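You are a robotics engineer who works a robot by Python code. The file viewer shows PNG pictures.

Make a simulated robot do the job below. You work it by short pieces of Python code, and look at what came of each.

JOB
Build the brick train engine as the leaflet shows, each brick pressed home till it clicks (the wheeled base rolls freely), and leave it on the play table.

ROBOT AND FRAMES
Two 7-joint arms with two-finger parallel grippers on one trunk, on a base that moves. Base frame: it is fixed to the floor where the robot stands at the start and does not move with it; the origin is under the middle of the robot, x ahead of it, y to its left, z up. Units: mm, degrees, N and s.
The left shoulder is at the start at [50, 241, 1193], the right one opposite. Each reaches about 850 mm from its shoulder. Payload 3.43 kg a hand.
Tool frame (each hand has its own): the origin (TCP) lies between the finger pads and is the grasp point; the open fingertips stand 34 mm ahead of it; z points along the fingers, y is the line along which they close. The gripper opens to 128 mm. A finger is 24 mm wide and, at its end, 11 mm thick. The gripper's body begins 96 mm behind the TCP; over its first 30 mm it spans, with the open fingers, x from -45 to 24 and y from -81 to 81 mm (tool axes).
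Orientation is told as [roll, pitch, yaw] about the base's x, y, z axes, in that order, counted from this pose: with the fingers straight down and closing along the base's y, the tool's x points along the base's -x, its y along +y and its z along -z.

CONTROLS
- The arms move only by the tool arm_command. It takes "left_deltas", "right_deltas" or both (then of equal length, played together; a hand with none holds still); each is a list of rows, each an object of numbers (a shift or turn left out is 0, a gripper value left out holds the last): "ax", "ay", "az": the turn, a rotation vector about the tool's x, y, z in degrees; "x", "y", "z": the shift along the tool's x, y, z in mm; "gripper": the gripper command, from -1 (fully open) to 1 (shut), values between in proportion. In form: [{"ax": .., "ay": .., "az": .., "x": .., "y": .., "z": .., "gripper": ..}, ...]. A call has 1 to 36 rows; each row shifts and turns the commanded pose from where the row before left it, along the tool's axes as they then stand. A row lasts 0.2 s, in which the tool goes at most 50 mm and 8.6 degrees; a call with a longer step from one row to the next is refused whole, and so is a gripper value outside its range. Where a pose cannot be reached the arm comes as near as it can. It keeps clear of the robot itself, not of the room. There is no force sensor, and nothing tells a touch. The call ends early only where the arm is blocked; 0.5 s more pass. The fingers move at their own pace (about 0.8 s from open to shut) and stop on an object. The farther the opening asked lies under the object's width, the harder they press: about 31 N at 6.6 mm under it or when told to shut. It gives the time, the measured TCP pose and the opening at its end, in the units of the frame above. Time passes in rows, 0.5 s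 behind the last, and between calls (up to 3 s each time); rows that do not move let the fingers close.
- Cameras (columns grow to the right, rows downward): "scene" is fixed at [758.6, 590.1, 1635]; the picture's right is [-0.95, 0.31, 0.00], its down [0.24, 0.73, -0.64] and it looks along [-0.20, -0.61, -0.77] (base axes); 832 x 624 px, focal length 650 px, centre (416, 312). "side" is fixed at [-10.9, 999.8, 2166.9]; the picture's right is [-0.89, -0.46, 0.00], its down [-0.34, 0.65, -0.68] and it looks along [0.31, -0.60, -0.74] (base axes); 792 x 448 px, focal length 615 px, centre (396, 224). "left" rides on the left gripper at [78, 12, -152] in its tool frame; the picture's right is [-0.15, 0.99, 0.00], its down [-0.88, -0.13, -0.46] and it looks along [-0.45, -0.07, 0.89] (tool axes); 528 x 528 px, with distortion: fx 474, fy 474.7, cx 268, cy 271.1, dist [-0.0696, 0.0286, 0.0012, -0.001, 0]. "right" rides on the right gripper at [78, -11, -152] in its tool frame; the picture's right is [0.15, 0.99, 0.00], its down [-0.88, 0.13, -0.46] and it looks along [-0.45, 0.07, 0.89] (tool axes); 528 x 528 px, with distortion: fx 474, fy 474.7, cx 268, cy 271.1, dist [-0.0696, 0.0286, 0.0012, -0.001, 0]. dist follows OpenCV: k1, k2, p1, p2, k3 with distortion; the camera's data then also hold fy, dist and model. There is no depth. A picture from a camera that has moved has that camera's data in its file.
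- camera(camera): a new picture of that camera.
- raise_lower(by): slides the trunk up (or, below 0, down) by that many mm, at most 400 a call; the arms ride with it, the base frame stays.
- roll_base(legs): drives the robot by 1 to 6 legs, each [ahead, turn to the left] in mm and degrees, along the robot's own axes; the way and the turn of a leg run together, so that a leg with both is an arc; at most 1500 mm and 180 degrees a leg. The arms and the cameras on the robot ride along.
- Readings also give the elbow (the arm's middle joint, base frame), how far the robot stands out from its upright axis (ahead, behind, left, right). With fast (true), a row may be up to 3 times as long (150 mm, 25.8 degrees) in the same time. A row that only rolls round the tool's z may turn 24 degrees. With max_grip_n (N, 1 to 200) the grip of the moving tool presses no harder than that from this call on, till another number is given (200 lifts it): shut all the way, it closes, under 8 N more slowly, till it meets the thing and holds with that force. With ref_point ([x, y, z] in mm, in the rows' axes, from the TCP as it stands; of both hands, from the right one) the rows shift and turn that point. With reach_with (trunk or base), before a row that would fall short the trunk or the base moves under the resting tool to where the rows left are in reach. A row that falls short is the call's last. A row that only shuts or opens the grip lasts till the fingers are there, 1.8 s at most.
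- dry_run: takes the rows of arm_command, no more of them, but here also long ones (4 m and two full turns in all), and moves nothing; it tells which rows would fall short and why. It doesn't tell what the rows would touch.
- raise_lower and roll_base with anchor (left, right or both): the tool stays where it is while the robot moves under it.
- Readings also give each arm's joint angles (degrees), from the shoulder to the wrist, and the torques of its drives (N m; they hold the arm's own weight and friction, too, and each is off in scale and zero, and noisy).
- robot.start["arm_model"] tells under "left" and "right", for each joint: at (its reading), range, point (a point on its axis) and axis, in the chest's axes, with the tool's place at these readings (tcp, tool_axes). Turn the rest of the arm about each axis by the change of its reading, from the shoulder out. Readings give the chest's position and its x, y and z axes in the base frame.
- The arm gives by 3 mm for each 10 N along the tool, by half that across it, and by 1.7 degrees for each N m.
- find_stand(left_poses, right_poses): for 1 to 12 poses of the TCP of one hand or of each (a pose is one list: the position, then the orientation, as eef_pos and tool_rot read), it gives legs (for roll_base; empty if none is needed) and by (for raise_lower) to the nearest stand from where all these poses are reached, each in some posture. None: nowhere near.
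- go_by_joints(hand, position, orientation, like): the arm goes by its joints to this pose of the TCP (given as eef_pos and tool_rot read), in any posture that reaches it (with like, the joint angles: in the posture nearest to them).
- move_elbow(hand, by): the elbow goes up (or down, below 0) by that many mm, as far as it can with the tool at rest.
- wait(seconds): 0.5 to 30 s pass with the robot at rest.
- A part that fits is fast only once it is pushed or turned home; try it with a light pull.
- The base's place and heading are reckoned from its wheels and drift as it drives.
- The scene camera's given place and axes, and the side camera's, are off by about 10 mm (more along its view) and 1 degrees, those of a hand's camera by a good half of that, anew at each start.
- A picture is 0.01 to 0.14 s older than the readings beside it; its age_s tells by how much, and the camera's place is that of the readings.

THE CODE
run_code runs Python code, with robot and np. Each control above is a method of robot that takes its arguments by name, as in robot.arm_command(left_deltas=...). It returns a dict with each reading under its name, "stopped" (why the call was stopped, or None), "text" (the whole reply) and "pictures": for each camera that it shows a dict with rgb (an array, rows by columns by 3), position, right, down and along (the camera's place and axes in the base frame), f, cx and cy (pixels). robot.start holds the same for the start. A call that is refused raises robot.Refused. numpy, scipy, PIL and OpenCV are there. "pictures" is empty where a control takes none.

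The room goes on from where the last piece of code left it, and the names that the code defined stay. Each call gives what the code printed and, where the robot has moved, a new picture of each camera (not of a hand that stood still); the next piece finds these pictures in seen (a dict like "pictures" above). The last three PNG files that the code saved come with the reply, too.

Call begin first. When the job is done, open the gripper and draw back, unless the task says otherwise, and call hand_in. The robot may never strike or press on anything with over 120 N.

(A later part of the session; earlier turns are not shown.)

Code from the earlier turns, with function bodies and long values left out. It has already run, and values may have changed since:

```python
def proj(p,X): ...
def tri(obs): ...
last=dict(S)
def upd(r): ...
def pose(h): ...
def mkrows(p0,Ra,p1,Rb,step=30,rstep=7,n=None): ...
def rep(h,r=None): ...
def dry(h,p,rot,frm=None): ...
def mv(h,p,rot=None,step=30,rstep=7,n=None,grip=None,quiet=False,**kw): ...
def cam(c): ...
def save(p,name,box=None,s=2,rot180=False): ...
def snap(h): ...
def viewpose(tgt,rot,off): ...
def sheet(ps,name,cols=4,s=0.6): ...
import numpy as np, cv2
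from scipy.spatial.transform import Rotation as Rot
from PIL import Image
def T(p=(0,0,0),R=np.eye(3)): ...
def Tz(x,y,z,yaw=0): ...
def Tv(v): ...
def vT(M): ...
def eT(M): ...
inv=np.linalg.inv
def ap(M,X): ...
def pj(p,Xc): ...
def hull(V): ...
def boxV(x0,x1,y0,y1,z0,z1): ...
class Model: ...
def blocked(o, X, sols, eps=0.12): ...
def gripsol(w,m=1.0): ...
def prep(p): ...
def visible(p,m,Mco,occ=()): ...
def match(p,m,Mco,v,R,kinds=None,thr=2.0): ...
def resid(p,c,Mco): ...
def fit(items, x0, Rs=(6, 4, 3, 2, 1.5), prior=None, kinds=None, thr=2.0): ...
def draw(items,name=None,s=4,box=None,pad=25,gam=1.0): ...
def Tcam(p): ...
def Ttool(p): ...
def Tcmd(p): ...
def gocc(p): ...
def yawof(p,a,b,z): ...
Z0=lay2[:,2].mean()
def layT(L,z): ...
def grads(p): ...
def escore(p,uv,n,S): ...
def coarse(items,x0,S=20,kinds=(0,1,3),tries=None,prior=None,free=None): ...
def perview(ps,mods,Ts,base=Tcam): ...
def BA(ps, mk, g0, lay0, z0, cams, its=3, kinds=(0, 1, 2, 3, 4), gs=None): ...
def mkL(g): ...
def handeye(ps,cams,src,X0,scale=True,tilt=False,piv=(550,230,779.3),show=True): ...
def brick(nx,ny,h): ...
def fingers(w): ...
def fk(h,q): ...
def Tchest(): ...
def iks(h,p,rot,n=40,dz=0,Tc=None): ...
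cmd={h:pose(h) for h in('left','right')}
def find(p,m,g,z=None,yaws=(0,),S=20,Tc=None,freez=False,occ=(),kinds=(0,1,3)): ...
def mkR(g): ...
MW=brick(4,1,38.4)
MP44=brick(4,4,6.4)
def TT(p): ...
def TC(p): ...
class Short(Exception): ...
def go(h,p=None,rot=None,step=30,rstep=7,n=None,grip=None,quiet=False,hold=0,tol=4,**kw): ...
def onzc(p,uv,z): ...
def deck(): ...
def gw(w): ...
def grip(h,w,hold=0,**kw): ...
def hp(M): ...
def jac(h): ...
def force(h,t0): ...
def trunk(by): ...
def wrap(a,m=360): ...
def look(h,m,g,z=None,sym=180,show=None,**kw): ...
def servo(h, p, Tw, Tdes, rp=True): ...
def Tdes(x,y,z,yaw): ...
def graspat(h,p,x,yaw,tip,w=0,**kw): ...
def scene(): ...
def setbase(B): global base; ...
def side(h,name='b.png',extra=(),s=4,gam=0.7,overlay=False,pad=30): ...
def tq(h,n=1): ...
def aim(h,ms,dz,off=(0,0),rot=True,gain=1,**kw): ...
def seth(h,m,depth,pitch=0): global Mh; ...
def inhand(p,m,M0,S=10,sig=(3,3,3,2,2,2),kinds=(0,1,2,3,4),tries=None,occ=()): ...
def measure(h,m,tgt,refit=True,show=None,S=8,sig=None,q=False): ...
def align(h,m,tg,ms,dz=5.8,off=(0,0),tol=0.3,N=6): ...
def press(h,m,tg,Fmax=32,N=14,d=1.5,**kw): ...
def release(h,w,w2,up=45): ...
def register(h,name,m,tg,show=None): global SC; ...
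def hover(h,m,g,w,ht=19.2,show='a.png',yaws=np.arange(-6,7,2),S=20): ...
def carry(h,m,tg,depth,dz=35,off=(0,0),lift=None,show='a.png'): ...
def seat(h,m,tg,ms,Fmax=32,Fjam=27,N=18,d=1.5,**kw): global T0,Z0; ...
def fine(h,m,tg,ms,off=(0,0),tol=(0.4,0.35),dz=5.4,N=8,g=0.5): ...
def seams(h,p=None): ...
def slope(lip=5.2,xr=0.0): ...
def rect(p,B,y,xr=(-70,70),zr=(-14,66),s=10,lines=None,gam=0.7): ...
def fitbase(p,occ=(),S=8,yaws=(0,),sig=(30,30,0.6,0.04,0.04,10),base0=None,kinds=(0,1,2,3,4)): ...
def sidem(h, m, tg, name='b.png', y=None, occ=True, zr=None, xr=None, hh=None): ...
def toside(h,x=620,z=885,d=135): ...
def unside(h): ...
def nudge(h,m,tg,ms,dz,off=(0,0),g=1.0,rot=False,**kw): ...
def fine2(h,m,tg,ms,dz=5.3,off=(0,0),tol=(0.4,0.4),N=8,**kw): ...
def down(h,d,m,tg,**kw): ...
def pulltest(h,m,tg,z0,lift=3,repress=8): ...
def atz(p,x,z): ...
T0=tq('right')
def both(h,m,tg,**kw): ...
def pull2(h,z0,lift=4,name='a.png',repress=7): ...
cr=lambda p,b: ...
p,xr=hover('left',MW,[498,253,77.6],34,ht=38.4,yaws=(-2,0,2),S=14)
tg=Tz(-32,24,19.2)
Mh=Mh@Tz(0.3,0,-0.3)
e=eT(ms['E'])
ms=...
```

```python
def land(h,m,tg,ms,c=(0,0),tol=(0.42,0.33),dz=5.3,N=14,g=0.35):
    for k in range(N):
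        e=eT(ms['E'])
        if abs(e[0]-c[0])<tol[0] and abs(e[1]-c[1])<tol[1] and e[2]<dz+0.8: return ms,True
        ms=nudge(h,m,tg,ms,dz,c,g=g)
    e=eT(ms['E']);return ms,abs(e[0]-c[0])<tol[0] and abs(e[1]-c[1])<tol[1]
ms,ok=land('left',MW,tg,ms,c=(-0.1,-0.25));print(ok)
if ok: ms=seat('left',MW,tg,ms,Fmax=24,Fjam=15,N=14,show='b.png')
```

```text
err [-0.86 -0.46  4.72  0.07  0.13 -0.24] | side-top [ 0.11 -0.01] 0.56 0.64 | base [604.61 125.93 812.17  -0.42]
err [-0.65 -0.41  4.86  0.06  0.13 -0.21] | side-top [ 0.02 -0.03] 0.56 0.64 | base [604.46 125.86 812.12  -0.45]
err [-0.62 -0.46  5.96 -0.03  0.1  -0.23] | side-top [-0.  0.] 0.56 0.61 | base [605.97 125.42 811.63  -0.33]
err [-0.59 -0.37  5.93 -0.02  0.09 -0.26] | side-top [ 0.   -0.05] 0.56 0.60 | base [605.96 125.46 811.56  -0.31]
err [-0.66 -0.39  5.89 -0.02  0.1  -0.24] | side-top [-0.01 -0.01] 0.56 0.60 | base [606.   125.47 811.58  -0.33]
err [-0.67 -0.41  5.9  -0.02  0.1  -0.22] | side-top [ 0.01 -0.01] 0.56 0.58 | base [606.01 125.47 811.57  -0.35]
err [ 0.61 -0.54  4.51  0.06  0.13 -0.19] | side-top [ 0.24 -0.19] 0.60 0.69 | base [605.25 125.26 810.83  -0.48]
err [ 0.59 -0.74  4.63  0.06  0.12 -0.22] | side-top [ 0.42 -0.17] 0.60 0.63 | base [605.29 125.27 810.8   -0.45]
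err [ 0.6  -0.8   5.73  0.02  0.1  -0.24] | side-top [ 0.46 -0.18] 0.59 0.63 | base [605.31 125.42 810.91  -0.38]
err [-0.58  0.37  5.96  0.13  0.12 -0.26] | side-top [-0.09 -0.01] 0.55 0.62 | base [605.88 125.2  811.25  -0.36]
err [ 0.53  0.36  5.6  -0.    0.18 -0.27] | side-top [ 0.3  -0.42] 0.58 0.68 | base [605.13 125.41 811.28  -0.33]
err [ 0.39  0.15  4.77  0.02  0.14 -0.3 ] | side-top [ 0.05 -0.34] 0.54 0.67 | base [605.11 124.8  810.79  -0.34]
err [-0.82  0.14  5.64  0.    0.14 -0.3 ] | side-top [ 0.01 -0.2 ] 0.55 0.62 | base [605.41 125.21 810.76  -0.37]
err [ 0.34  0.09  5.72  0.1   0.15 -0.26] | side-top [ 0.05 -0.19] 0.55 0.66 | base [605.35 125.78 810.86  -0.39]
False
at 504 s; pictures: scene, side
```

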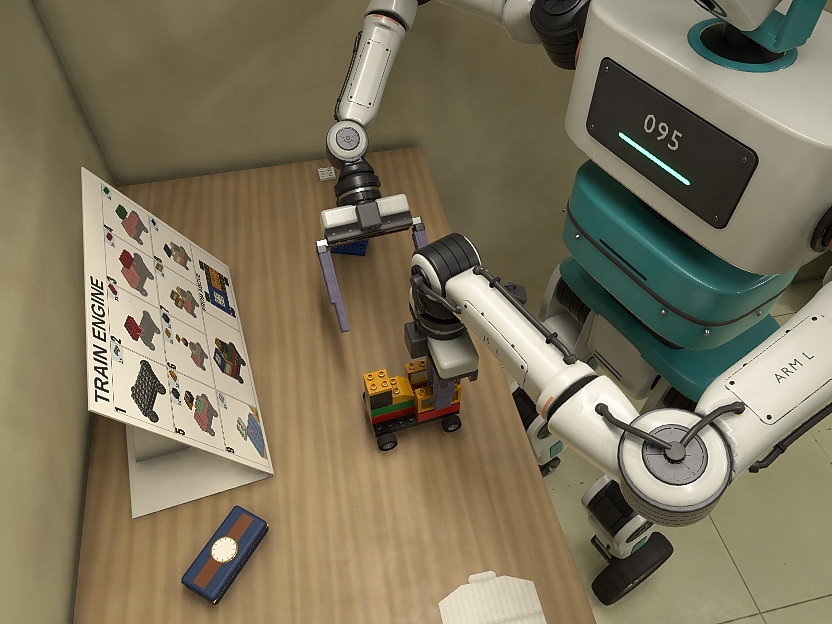

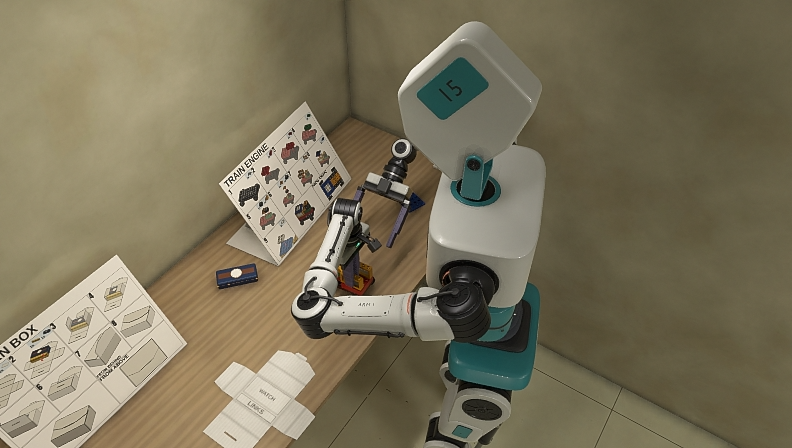

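```python
def seat2(h,m,tg,ms,Fmax=24,Fjam=7,zjam=4.1,N=16,d=1.5,zlim=18,**kw):
    global T0,Z0
    T0=tq(h);Z0=cmd[h][0][2]-ms['E'][2,3]
    for k in range(N):
        ms=down(h,d,m,tg,**kw);e=eT(ms['E'])
        if ms['F'][2]>Fjam and e[2]>zjam: print('on top of the studs');return ms,False
        if ms['F'][2]>Fmax or max(abs(e[:2]))>2.0 or Z0-cmd[h][0][2]>zlim: break
    return ms,e[2]<1
ms,ok=seat2('left',MW,tg,ms,show='b.png');print(ok)
```

```text
cmd z 880.9 F [-1.26  0.38  0.98] err [-0.01 -0.32  4.    0.03  0.07 -0.06] | side-top [ 0.05 -0.09] 0.53 0.58 | base [606.1  125.73 811.38  -0.45]
cmd z 879.4 F [-1.19  0.87  4.64] err [ 0.46 -0.41  3.47  0.02  0.02 -0.01] | side-top [0.47 0.05] 0.58 0.63 | base [605.86 126.07 811.15  -0.45]
cmd z 877.9 F [-0.43  2.45  7.17] err [ 0.05 -0.4   3.32  0.03 -0.05  0.03] | side-top [0.08 0.09] 0.55 0.54 | base [606.39 126.02 811.07  -0.47]
cmd z 876.4 F [0.48 0.86 9.88] err [-0.14 -0.41  3.06  0.06 -0.05  0.03] | side-top [-0.1   0.11] 0.56 0.56 | base [606.09 125.62 811.47  -0.55]
cmd z 874.9 F [-1.05  1.3   9.18] err [ 0.   -0.39  2.05  0.06 -0.07  0.01] | side-top [0.05 0.15] 0.56 0.47 | base [605.85 125.24 811.24  -0.57]
cmd z 873.4 F [-1.26  2.11 12.48] err [ 0.21 -0.38  0.73  0.1  -0.07  0.  ] | side-top [0.24 0.08] 0.56 0.53 | base [605.27 125.39 811.28  -0.49]
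cmd z 871.9 F [-2.21  3.77 14.48] err [-0.23 -0.39  0.39  0.1  -0.07 -0.01] | side-top [-0.21  0.18] 0.54 0.56 | base [605.59 125.38 811.33  -0.48]
cmd z 870.4 F [-2.28  3.26 16.58] err [-0.35 -0.36  0.37  0.05 -0.08 -0.03] | side-top [-0.32  0.08] 0.55 0.57 | base [606.37 124.8  811.35  -0.44]
cmd z 868.9 F [-2.01  3.6  18.56] err [-0.15 -0.39  0.43  0.05 -0.07 -0.01] | side-top [-0.12  0.21] 0.55 0.45 | base [606.84 124.81 811.42  -0.45]
cmd z 867.4 F [-1.77  5.36 23.23] err [ 0.16 -0.37  0.34  0.11 -0.1   0.  ] | side-top [0.19 0.06] 0.57 0.58 | base [607.56 125.7  811.34  -0.52]
cmd z 865.9 F [-3.03  6.97 28.16] err [-0.09 -0.39  0.45  0.11 -0.1  -0.  ] | side-top [-0.07  0.19] 0.54 0.52 | base [607.27 125.76 811.32  -0.52]
True
at 510 s; pictures: scene, left, side, b.png
```

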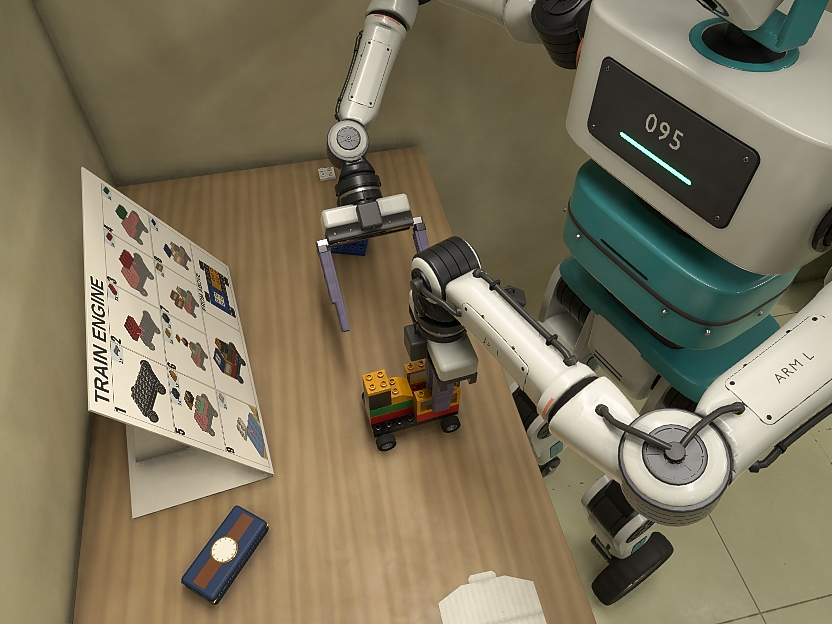

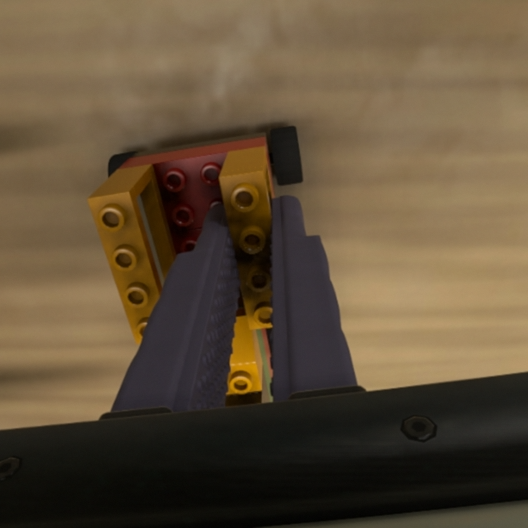

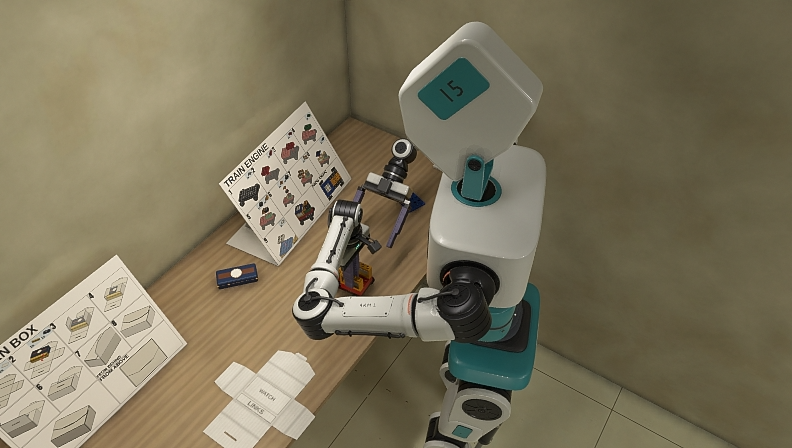

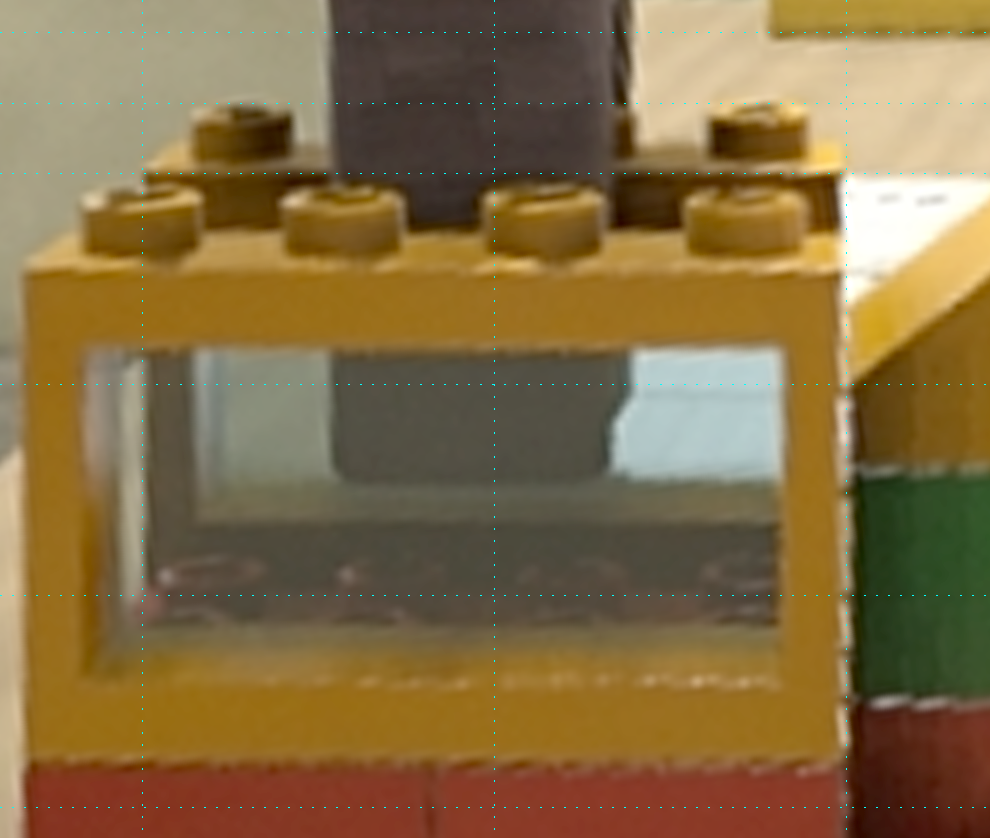

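```python
a1,b1=pull2('left',Z0+0.6,lift=3.5,name='a.png',repress=9)
release('left',16,26,up=60)
register('left','win2',MW,tg)
go('left',[590,270,960],[0,0,-10],quiet=True)
toside('left',x=590,z=900)
pl=snap('left');B,i=fitbase(pl,S=8,sig=(5,5,3,0.4,0.4,1),kinds=(0,1,2));print(eT(B),i['inl'])
Image.fromarray(rect(pl,B,31.8,xr=(-75,15),zr=(-12,70),s=12)).save('b.png')
```

```text
F [-1.46  1.31  2.01] [-2.24  1.35  0.37]
again [-0.91  3.86 19.55]
21.7 26.6
base [606.49 124.38 810.61   0.03   0.    -0.26] 0.67 0.73 | last part off by [-0.45  0.52  1.79  1.17  0.09 -0.38] 0.76
[606.21 123.44 811.13  -0.05  -0.12  -0.24] 0.5048076923076923
at 524 s; pictures: scene, left, side, a.png, b.png
```

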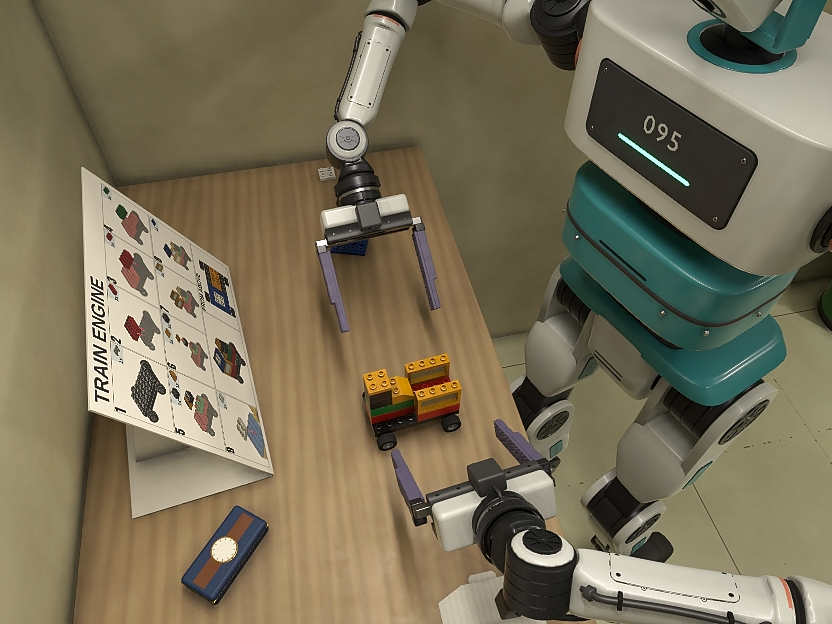

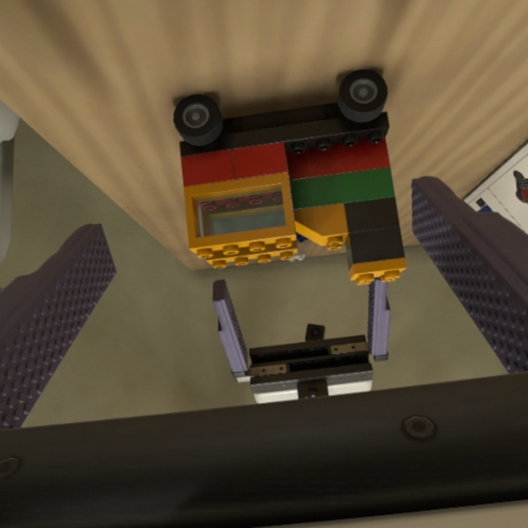

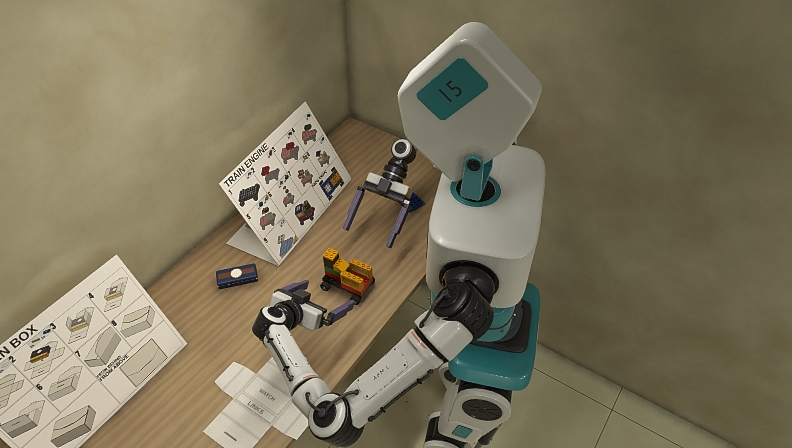

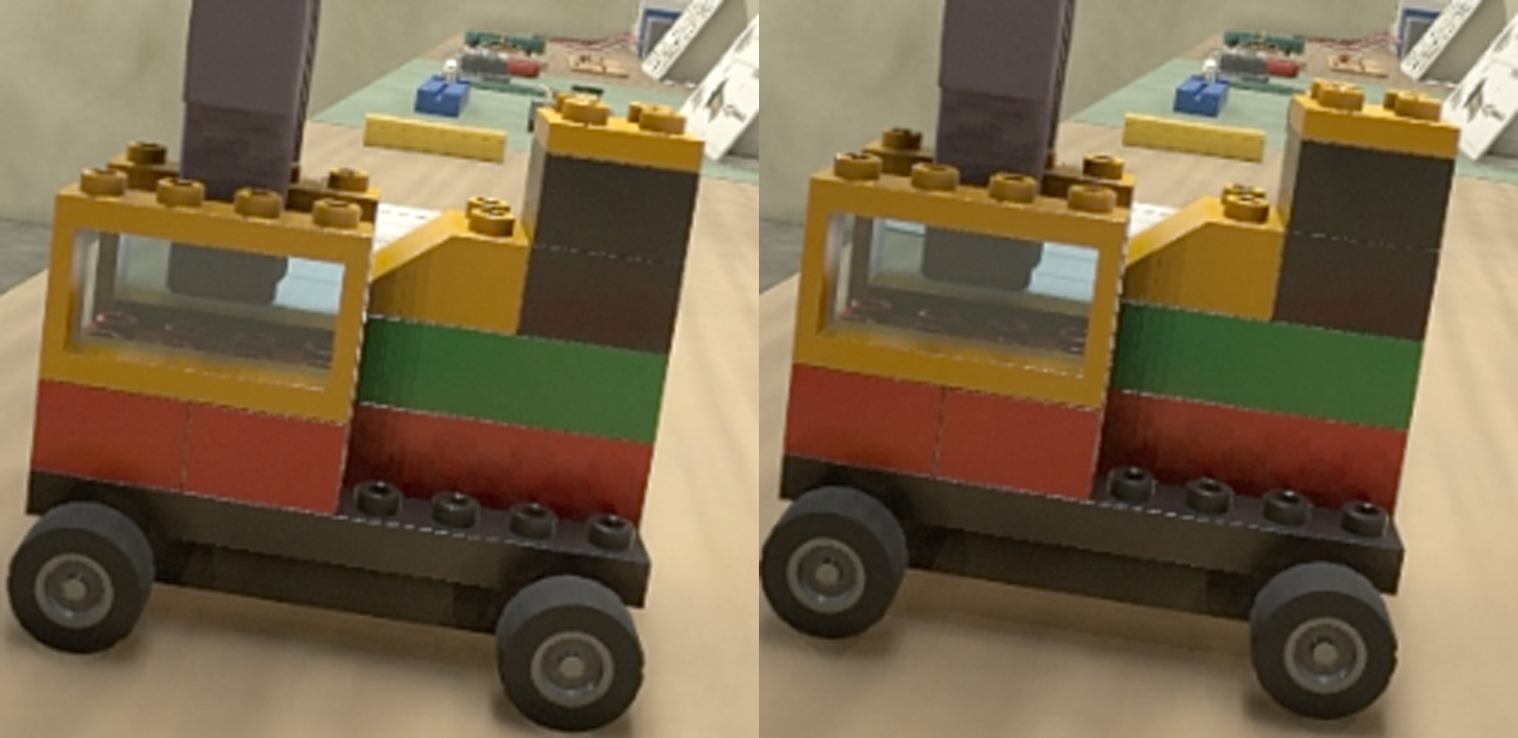

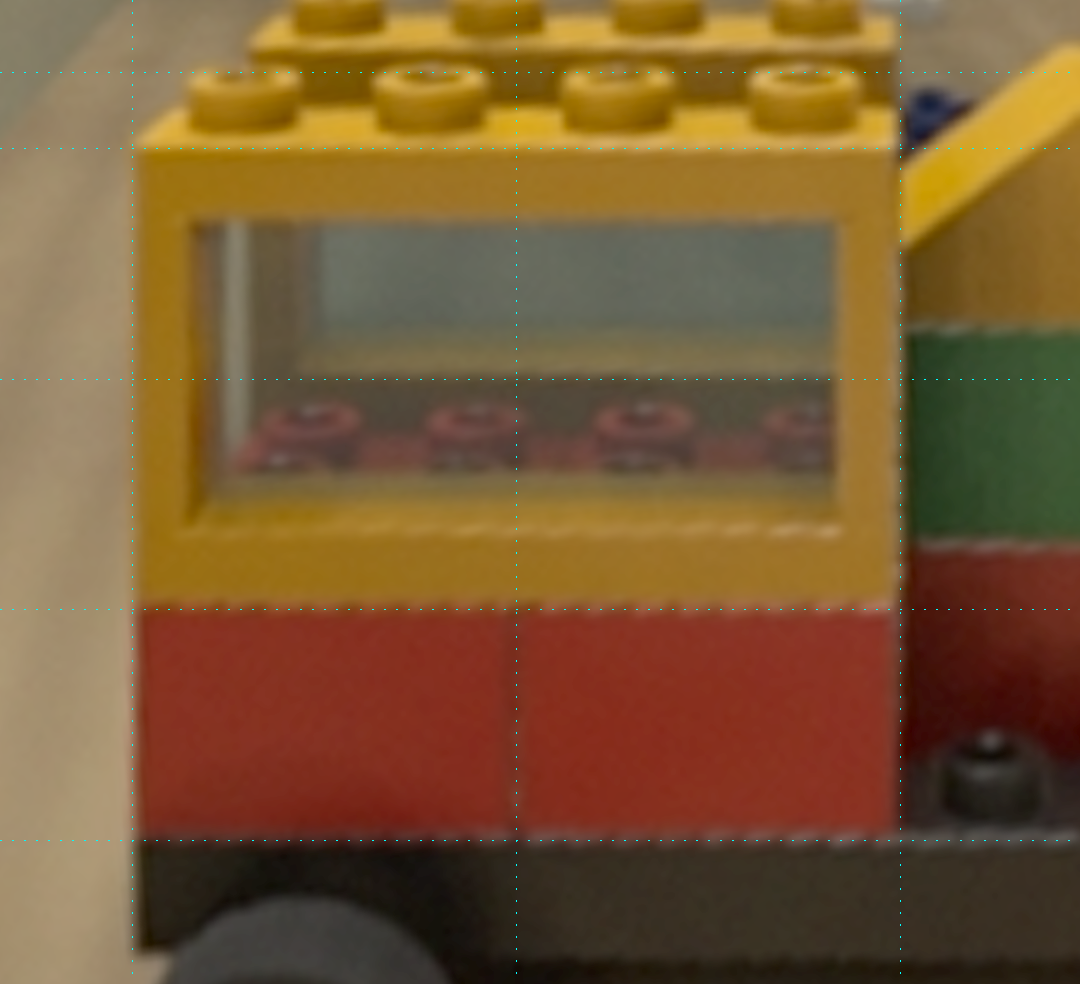

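```python
unside('right')
go('right',[600,-200,920],[0,0,-10],quiet=True,tol=6,grip=gw(80))
p,xr=hover('right',MP44,[599,-257,-25.8],80,ht=6.4,yaws=(-2,0,2),S=12)
go('right',*servo('right',p,None,Tdes(xr[0],xr[1],xr[3]+34+5,xr[2])),step=8,hold=1,quiet=True,tol=6)
p,x2,i=look('right',MP44,xr,freez=True,S=8);T0=tq('right');print(hp(inv(TT(p))@Tz(x2[0],x2[1],x2[3],x2[2])))
go('right',*servo('right',p,None,Tdes(x2[0],x2[1],x2[3]+34+1.5,x2[2])),step=3,hold=1,quiet=True,tol=6)
p,x3,i=look('right',MP44,xr,freez=True,S=8);print(eT(TT(p)),force('right',T0),hp(inv(TT(p))@Tz(x3[0],x3[1],x3[3],x3[2])))
```

```text
seen [ 599.24 -257.39  -25.4   780.09] score 0.79 inl 0.99
seen [ 599.28 -257.15  -25.45  781.87] score 0.77 inl 0.96
seen [ 599.74 -257.16  -25.49  780.53] score 0.80 inl 0.96
[  1.31   0.39 -39.29   0.12  -0.29  -0.07]
seen [ 599.36 -257.76  -25.55  780.92] score 0.80 inl 0.95
[ 599.69 -257.57  816.53 -179.99    0.19  154.56] [-0.79 -0.04  1.23] [ -0.33  -0.31 -35.61   0.01   0.19  -0.11]
at 532 s; pictures: scene, right, side, a.png
```

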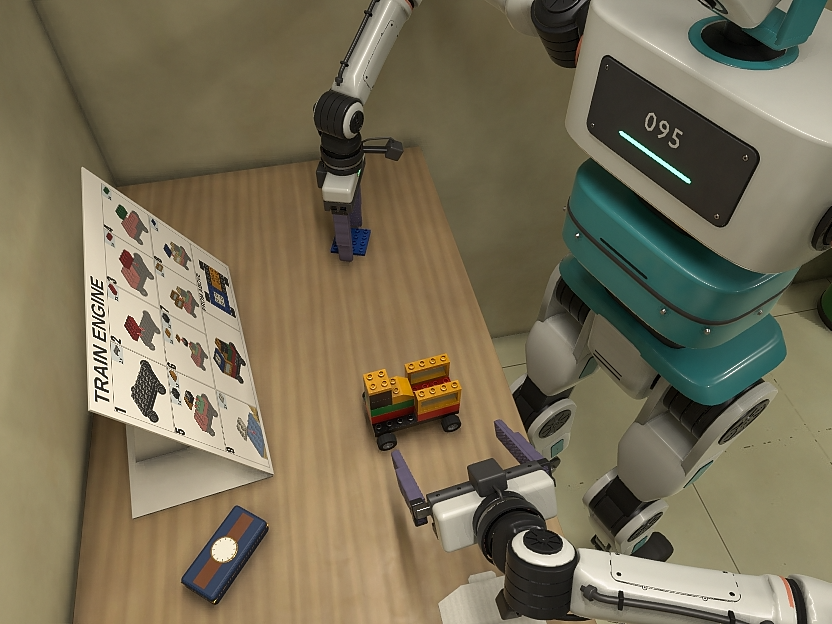

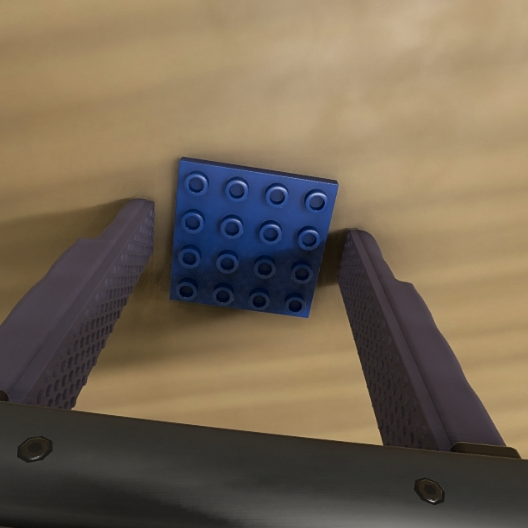

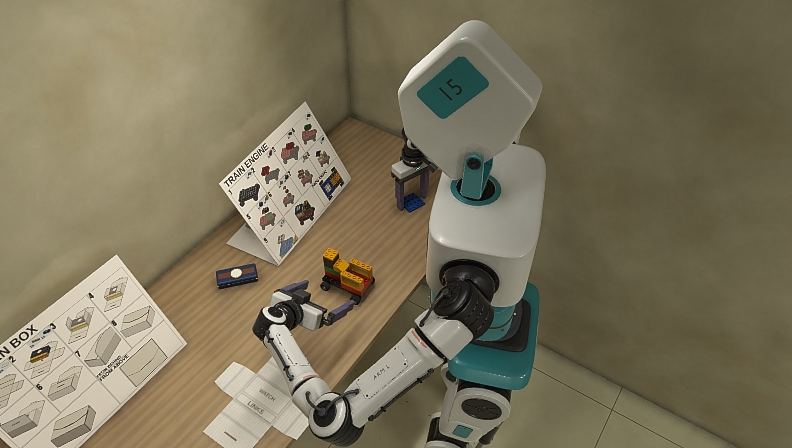

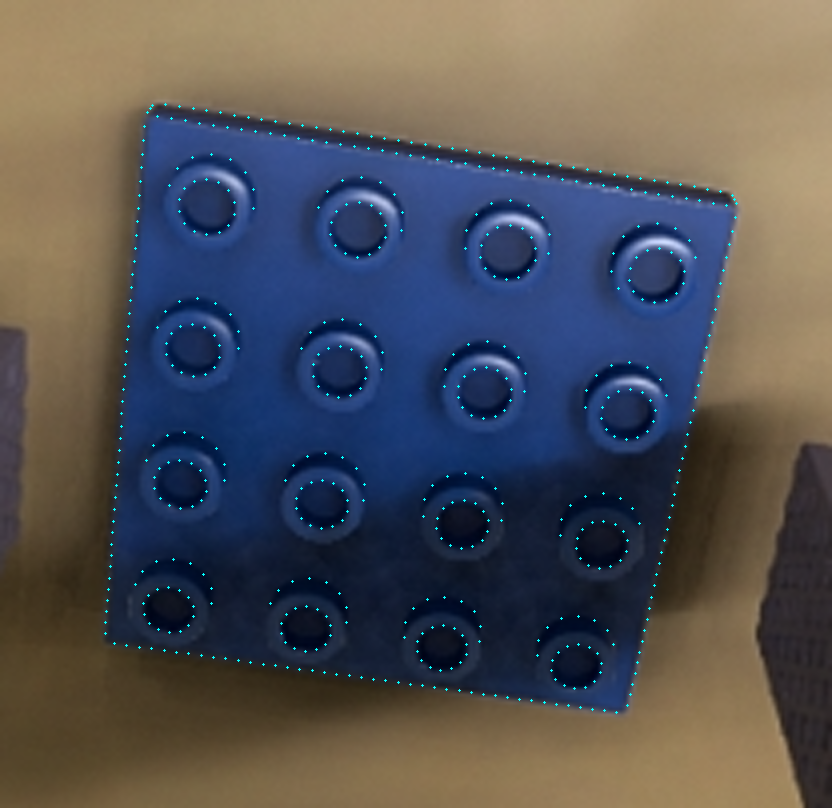

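```python
r=grip('right',0,hold=1)
print(cmd['right'])
import inspect
```

```text
(array([ 598.02, -257.82,  815.88]), array([[-0.9 ,  0.43,  0.01],
       [ 0.43,  0.9 ,  0.  ],
       [-0.  ,  0.01, -1.  ]]))
at 534 s; pictures: scene, right, side
```

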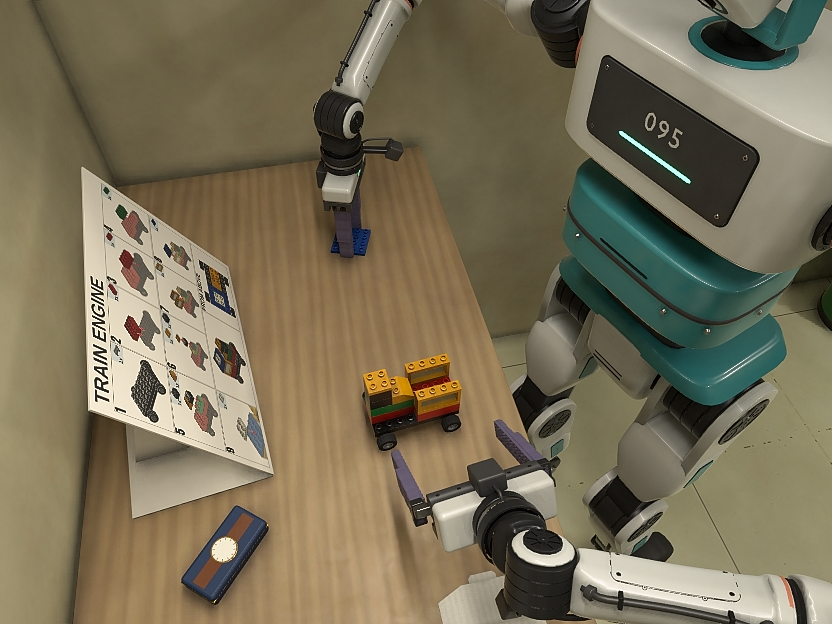

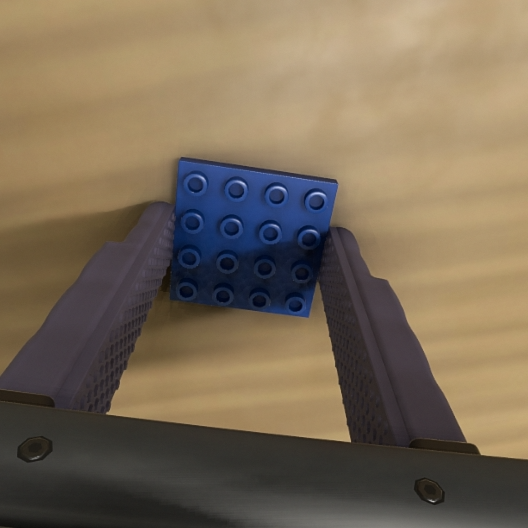

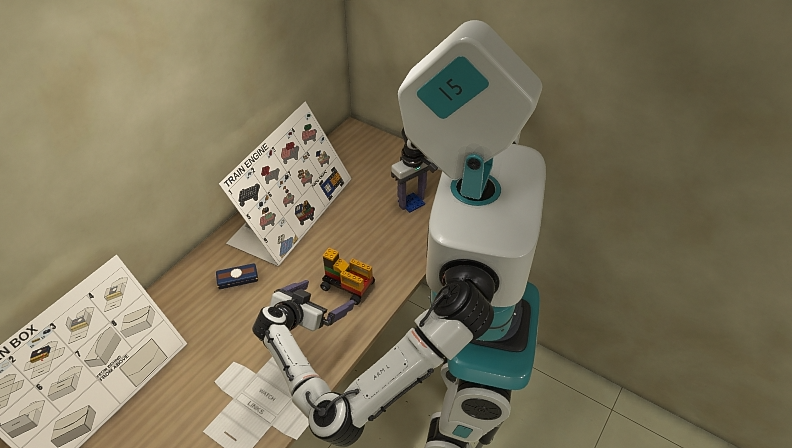

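```python
print(last['right_width'])
go('right',cmd['right'][0]+[0,0,15],step=6,quiet=True)
go('right',cmd['right'][0]+[0,0,60],step=20,hold=1)
go('right',[600,-100,945],[0,0,0],step=25,hold=1)
tg=Tz(-32,0,57.6)
ms=carry('right',MP44,tg,35.6,dz=20,lift=945)
print(eT(Mh))
```

```text
63.2
right cmd [ 598.02 -257.82  890.88] [  0.4   -0.27 -25.46] -> meas [ 598.3 -257.7  892. ] [0.0, -0.2, -25.7] w 63.2 elb [368.3, -415.0, 1240.5] 
right cmd [ 600. -100.  945.] [0. 0. 0.] -> meas [ 601.5 -100.2  944.8] [0.0, 0.0, 0.1] w 63.2 elb [473.2, -370.8, 1195.9] 
in hand [ -0.25  -0.37 -35.88   0.     0.1    0.2 ] 0.78 0.95
right cmd [574.49 124.52 924.8 ] [ 0.    0.   -0.26] -> meas [578.4 124.8 926.1] [0.0, 0.1, -0.1] w 63.2 elb [601.9, -178.3, 1142.1] 
in hand [ -0.33  -0.42 -35.68  -0.01   0.03   0.16] 0.72 0.89
width 63.2
err [ 3.18 -0.85 20.28  0.03  0.22  0.43] | hand [ -0.33  -0.41 -35.66   0.06] 0.89 | base [607.   124.96 812.76  -0.05  -0.36] 0.66 0.85
[  0.33  -0.42  35.68 179.99  -0.03 179.84]
at 542 s; pictures: scene, right, side, a.png
```

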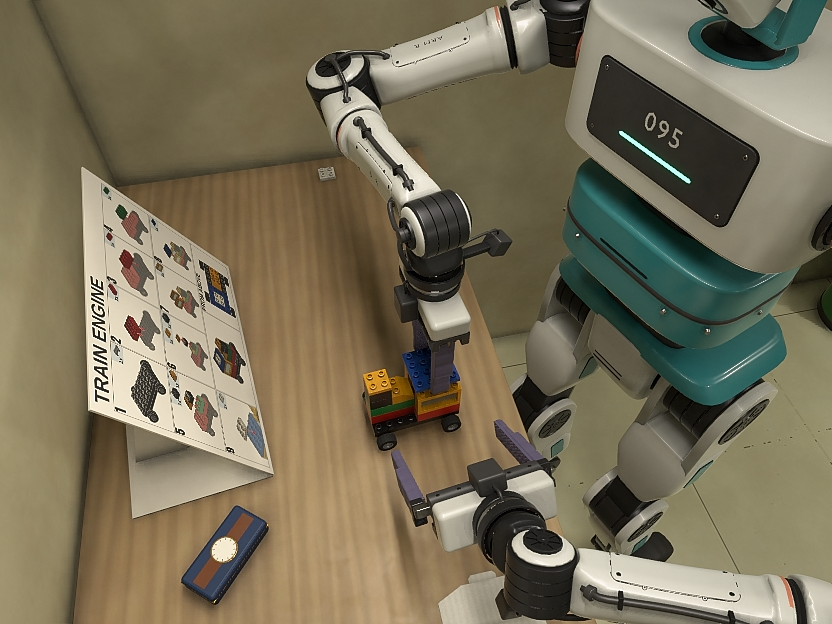

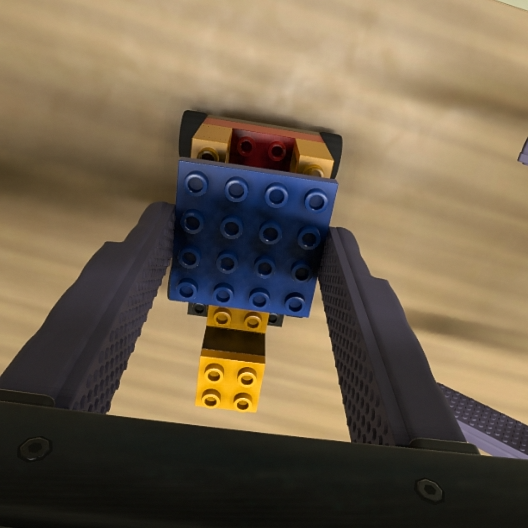

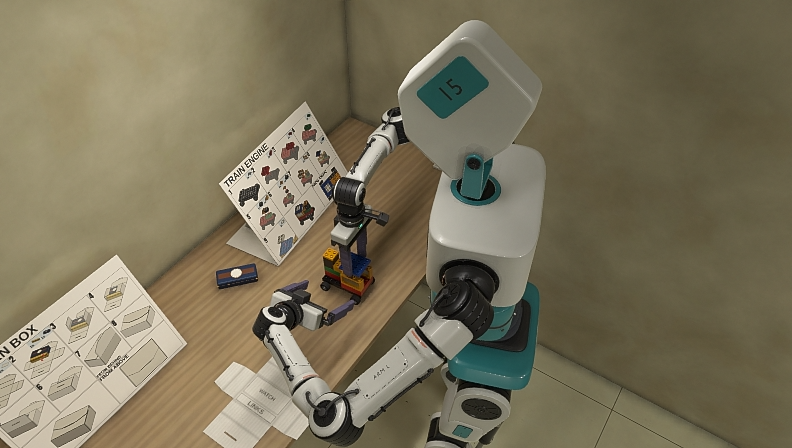

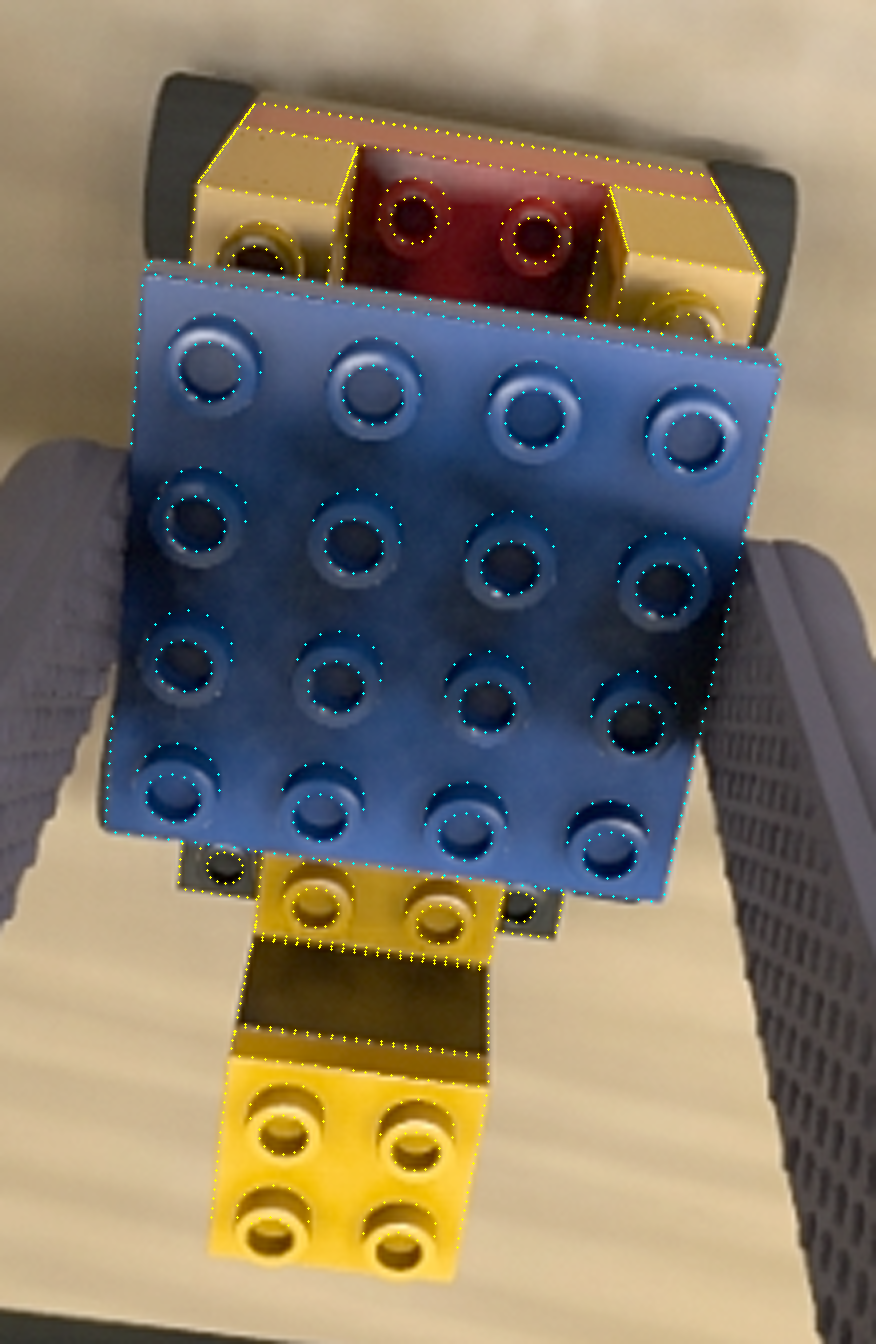

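```python
ms=both('right',MP44,tg,show='b.png')
ms=nudge('right',MP44,tg,ms,11,rot=True)
ms=nudge('right',MP44,tg,ms,7.5,rot=True,g=0.7,show='a.png')
print(ms['ok'])
```

```text
err [ 3.44 -0.85 19.87  0.04  0.19  0.41] | side-top [ 0.26 -0.4 ] 0.56 0.43 | base [607.   124.96 812.76  -0.36]
err [ 0.16  0.   10.65 -0.08  0.18 -0.12] | side-top [ 0.22 -0.29] 0.51 0.36 | base [606.87 124.96 811.51  -0.33]
err [-0.78  0.42  7.65  0.    0.16 -0.08] | side-top [ 0.02 -0.68] 0.54 0.33 | base [606.2  125.25 811.95  -0.3 ]
True
at 543 s; pictures: scene, right, side, b.png, a.png
```

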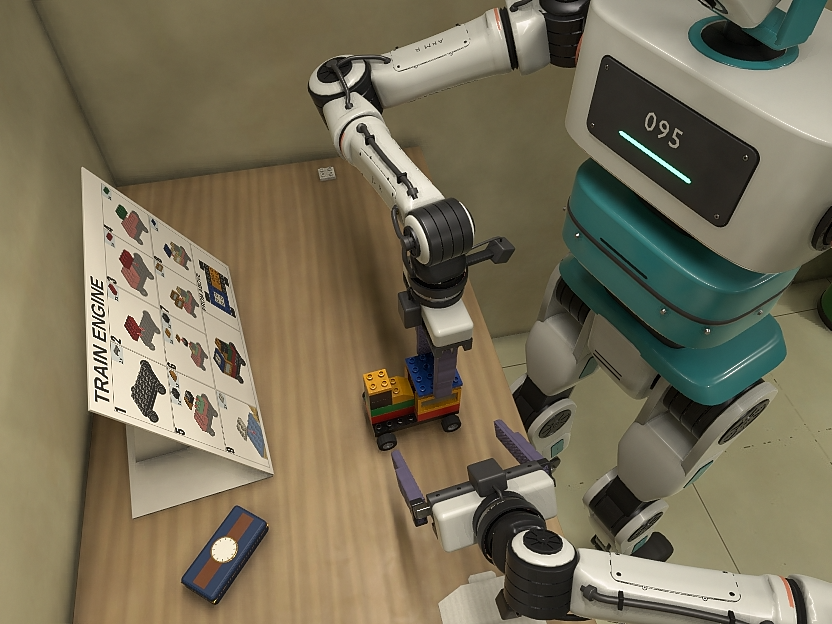

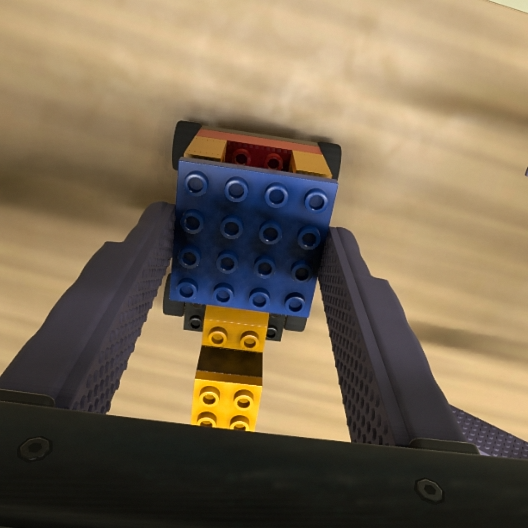

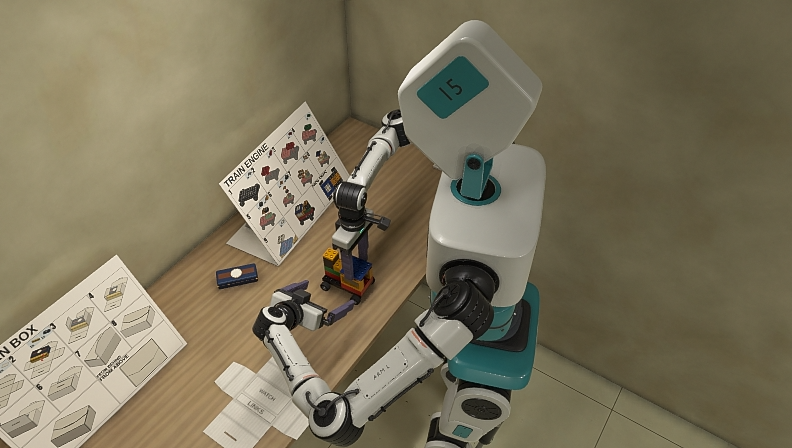

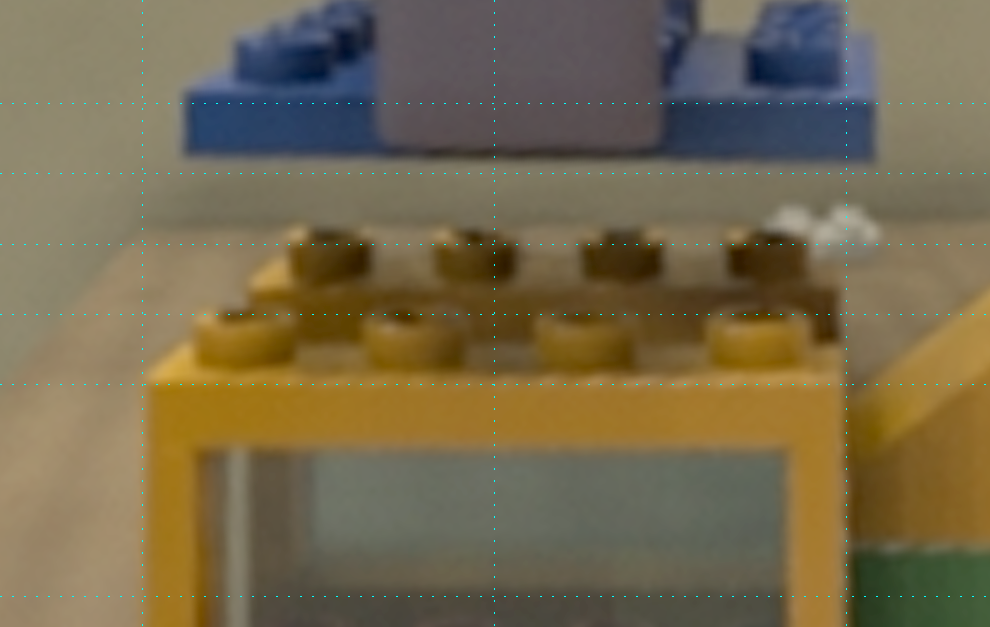

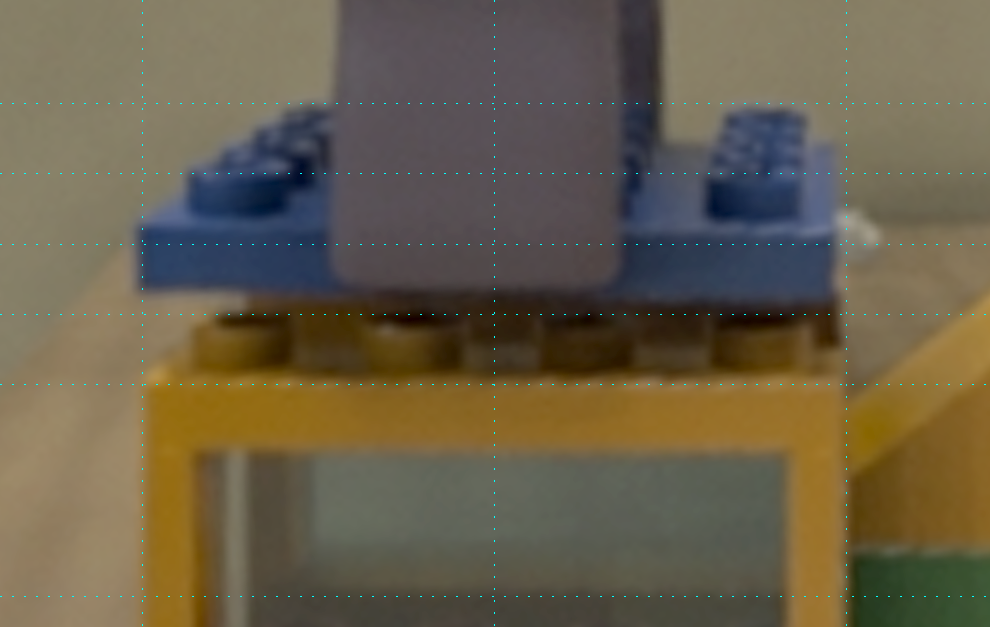

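```python
Ry=np.eye(4);Ry[:3,:3]=Rot.from_euler('y',0.5,degrees=True).as_matrix()
Mh=Mh@Ry
ms=both('right',MP44,tg)
ms=nudge('right',MP44,tg,ms,6.5,rot=True,g=0.5)
ms,ok=land('right',MP44,tg,ms,(0,0),dz=5.5)
print(ok)
ms=both('right',MP44,tg,show='a.png')
```

```text
err [-0.81  0.42  7.68  0.    0.66 -0.08] | side-top [-0.   -0.64] 0.55 0.41 | base [606.19 125.26 811.96  -0.29]
err [-0.64  0.13  7.4  -0.13  0.16 -0.07] | side-top [ 0.01 -0.77] 0.54 0.37 | base [606.21 124.54 812.21  -0.36]
err [-0.4   0.13  6.65 -0.12  0.16 -0.07] | side-top [ 0.18 -0.49] 0.55 0.40 | base [605.81 125.07 812.24  -0.38]
err [-0.28  0.15  5.54 -0.09  0.2  -0.09] | side-top [ 0.13 -0.44] 0.51 0.36 | base [606.22 124.75 811.44  -0.37]
True
err [-0.29  0.16  5.55 -0.1   0.2  -0.09] | side-top [ 0.12 -0.44] 0.50 0.36 | base [606.22 124.75 811.43  -0.37]
at 545 s; pictures: scene, side, a.png
```

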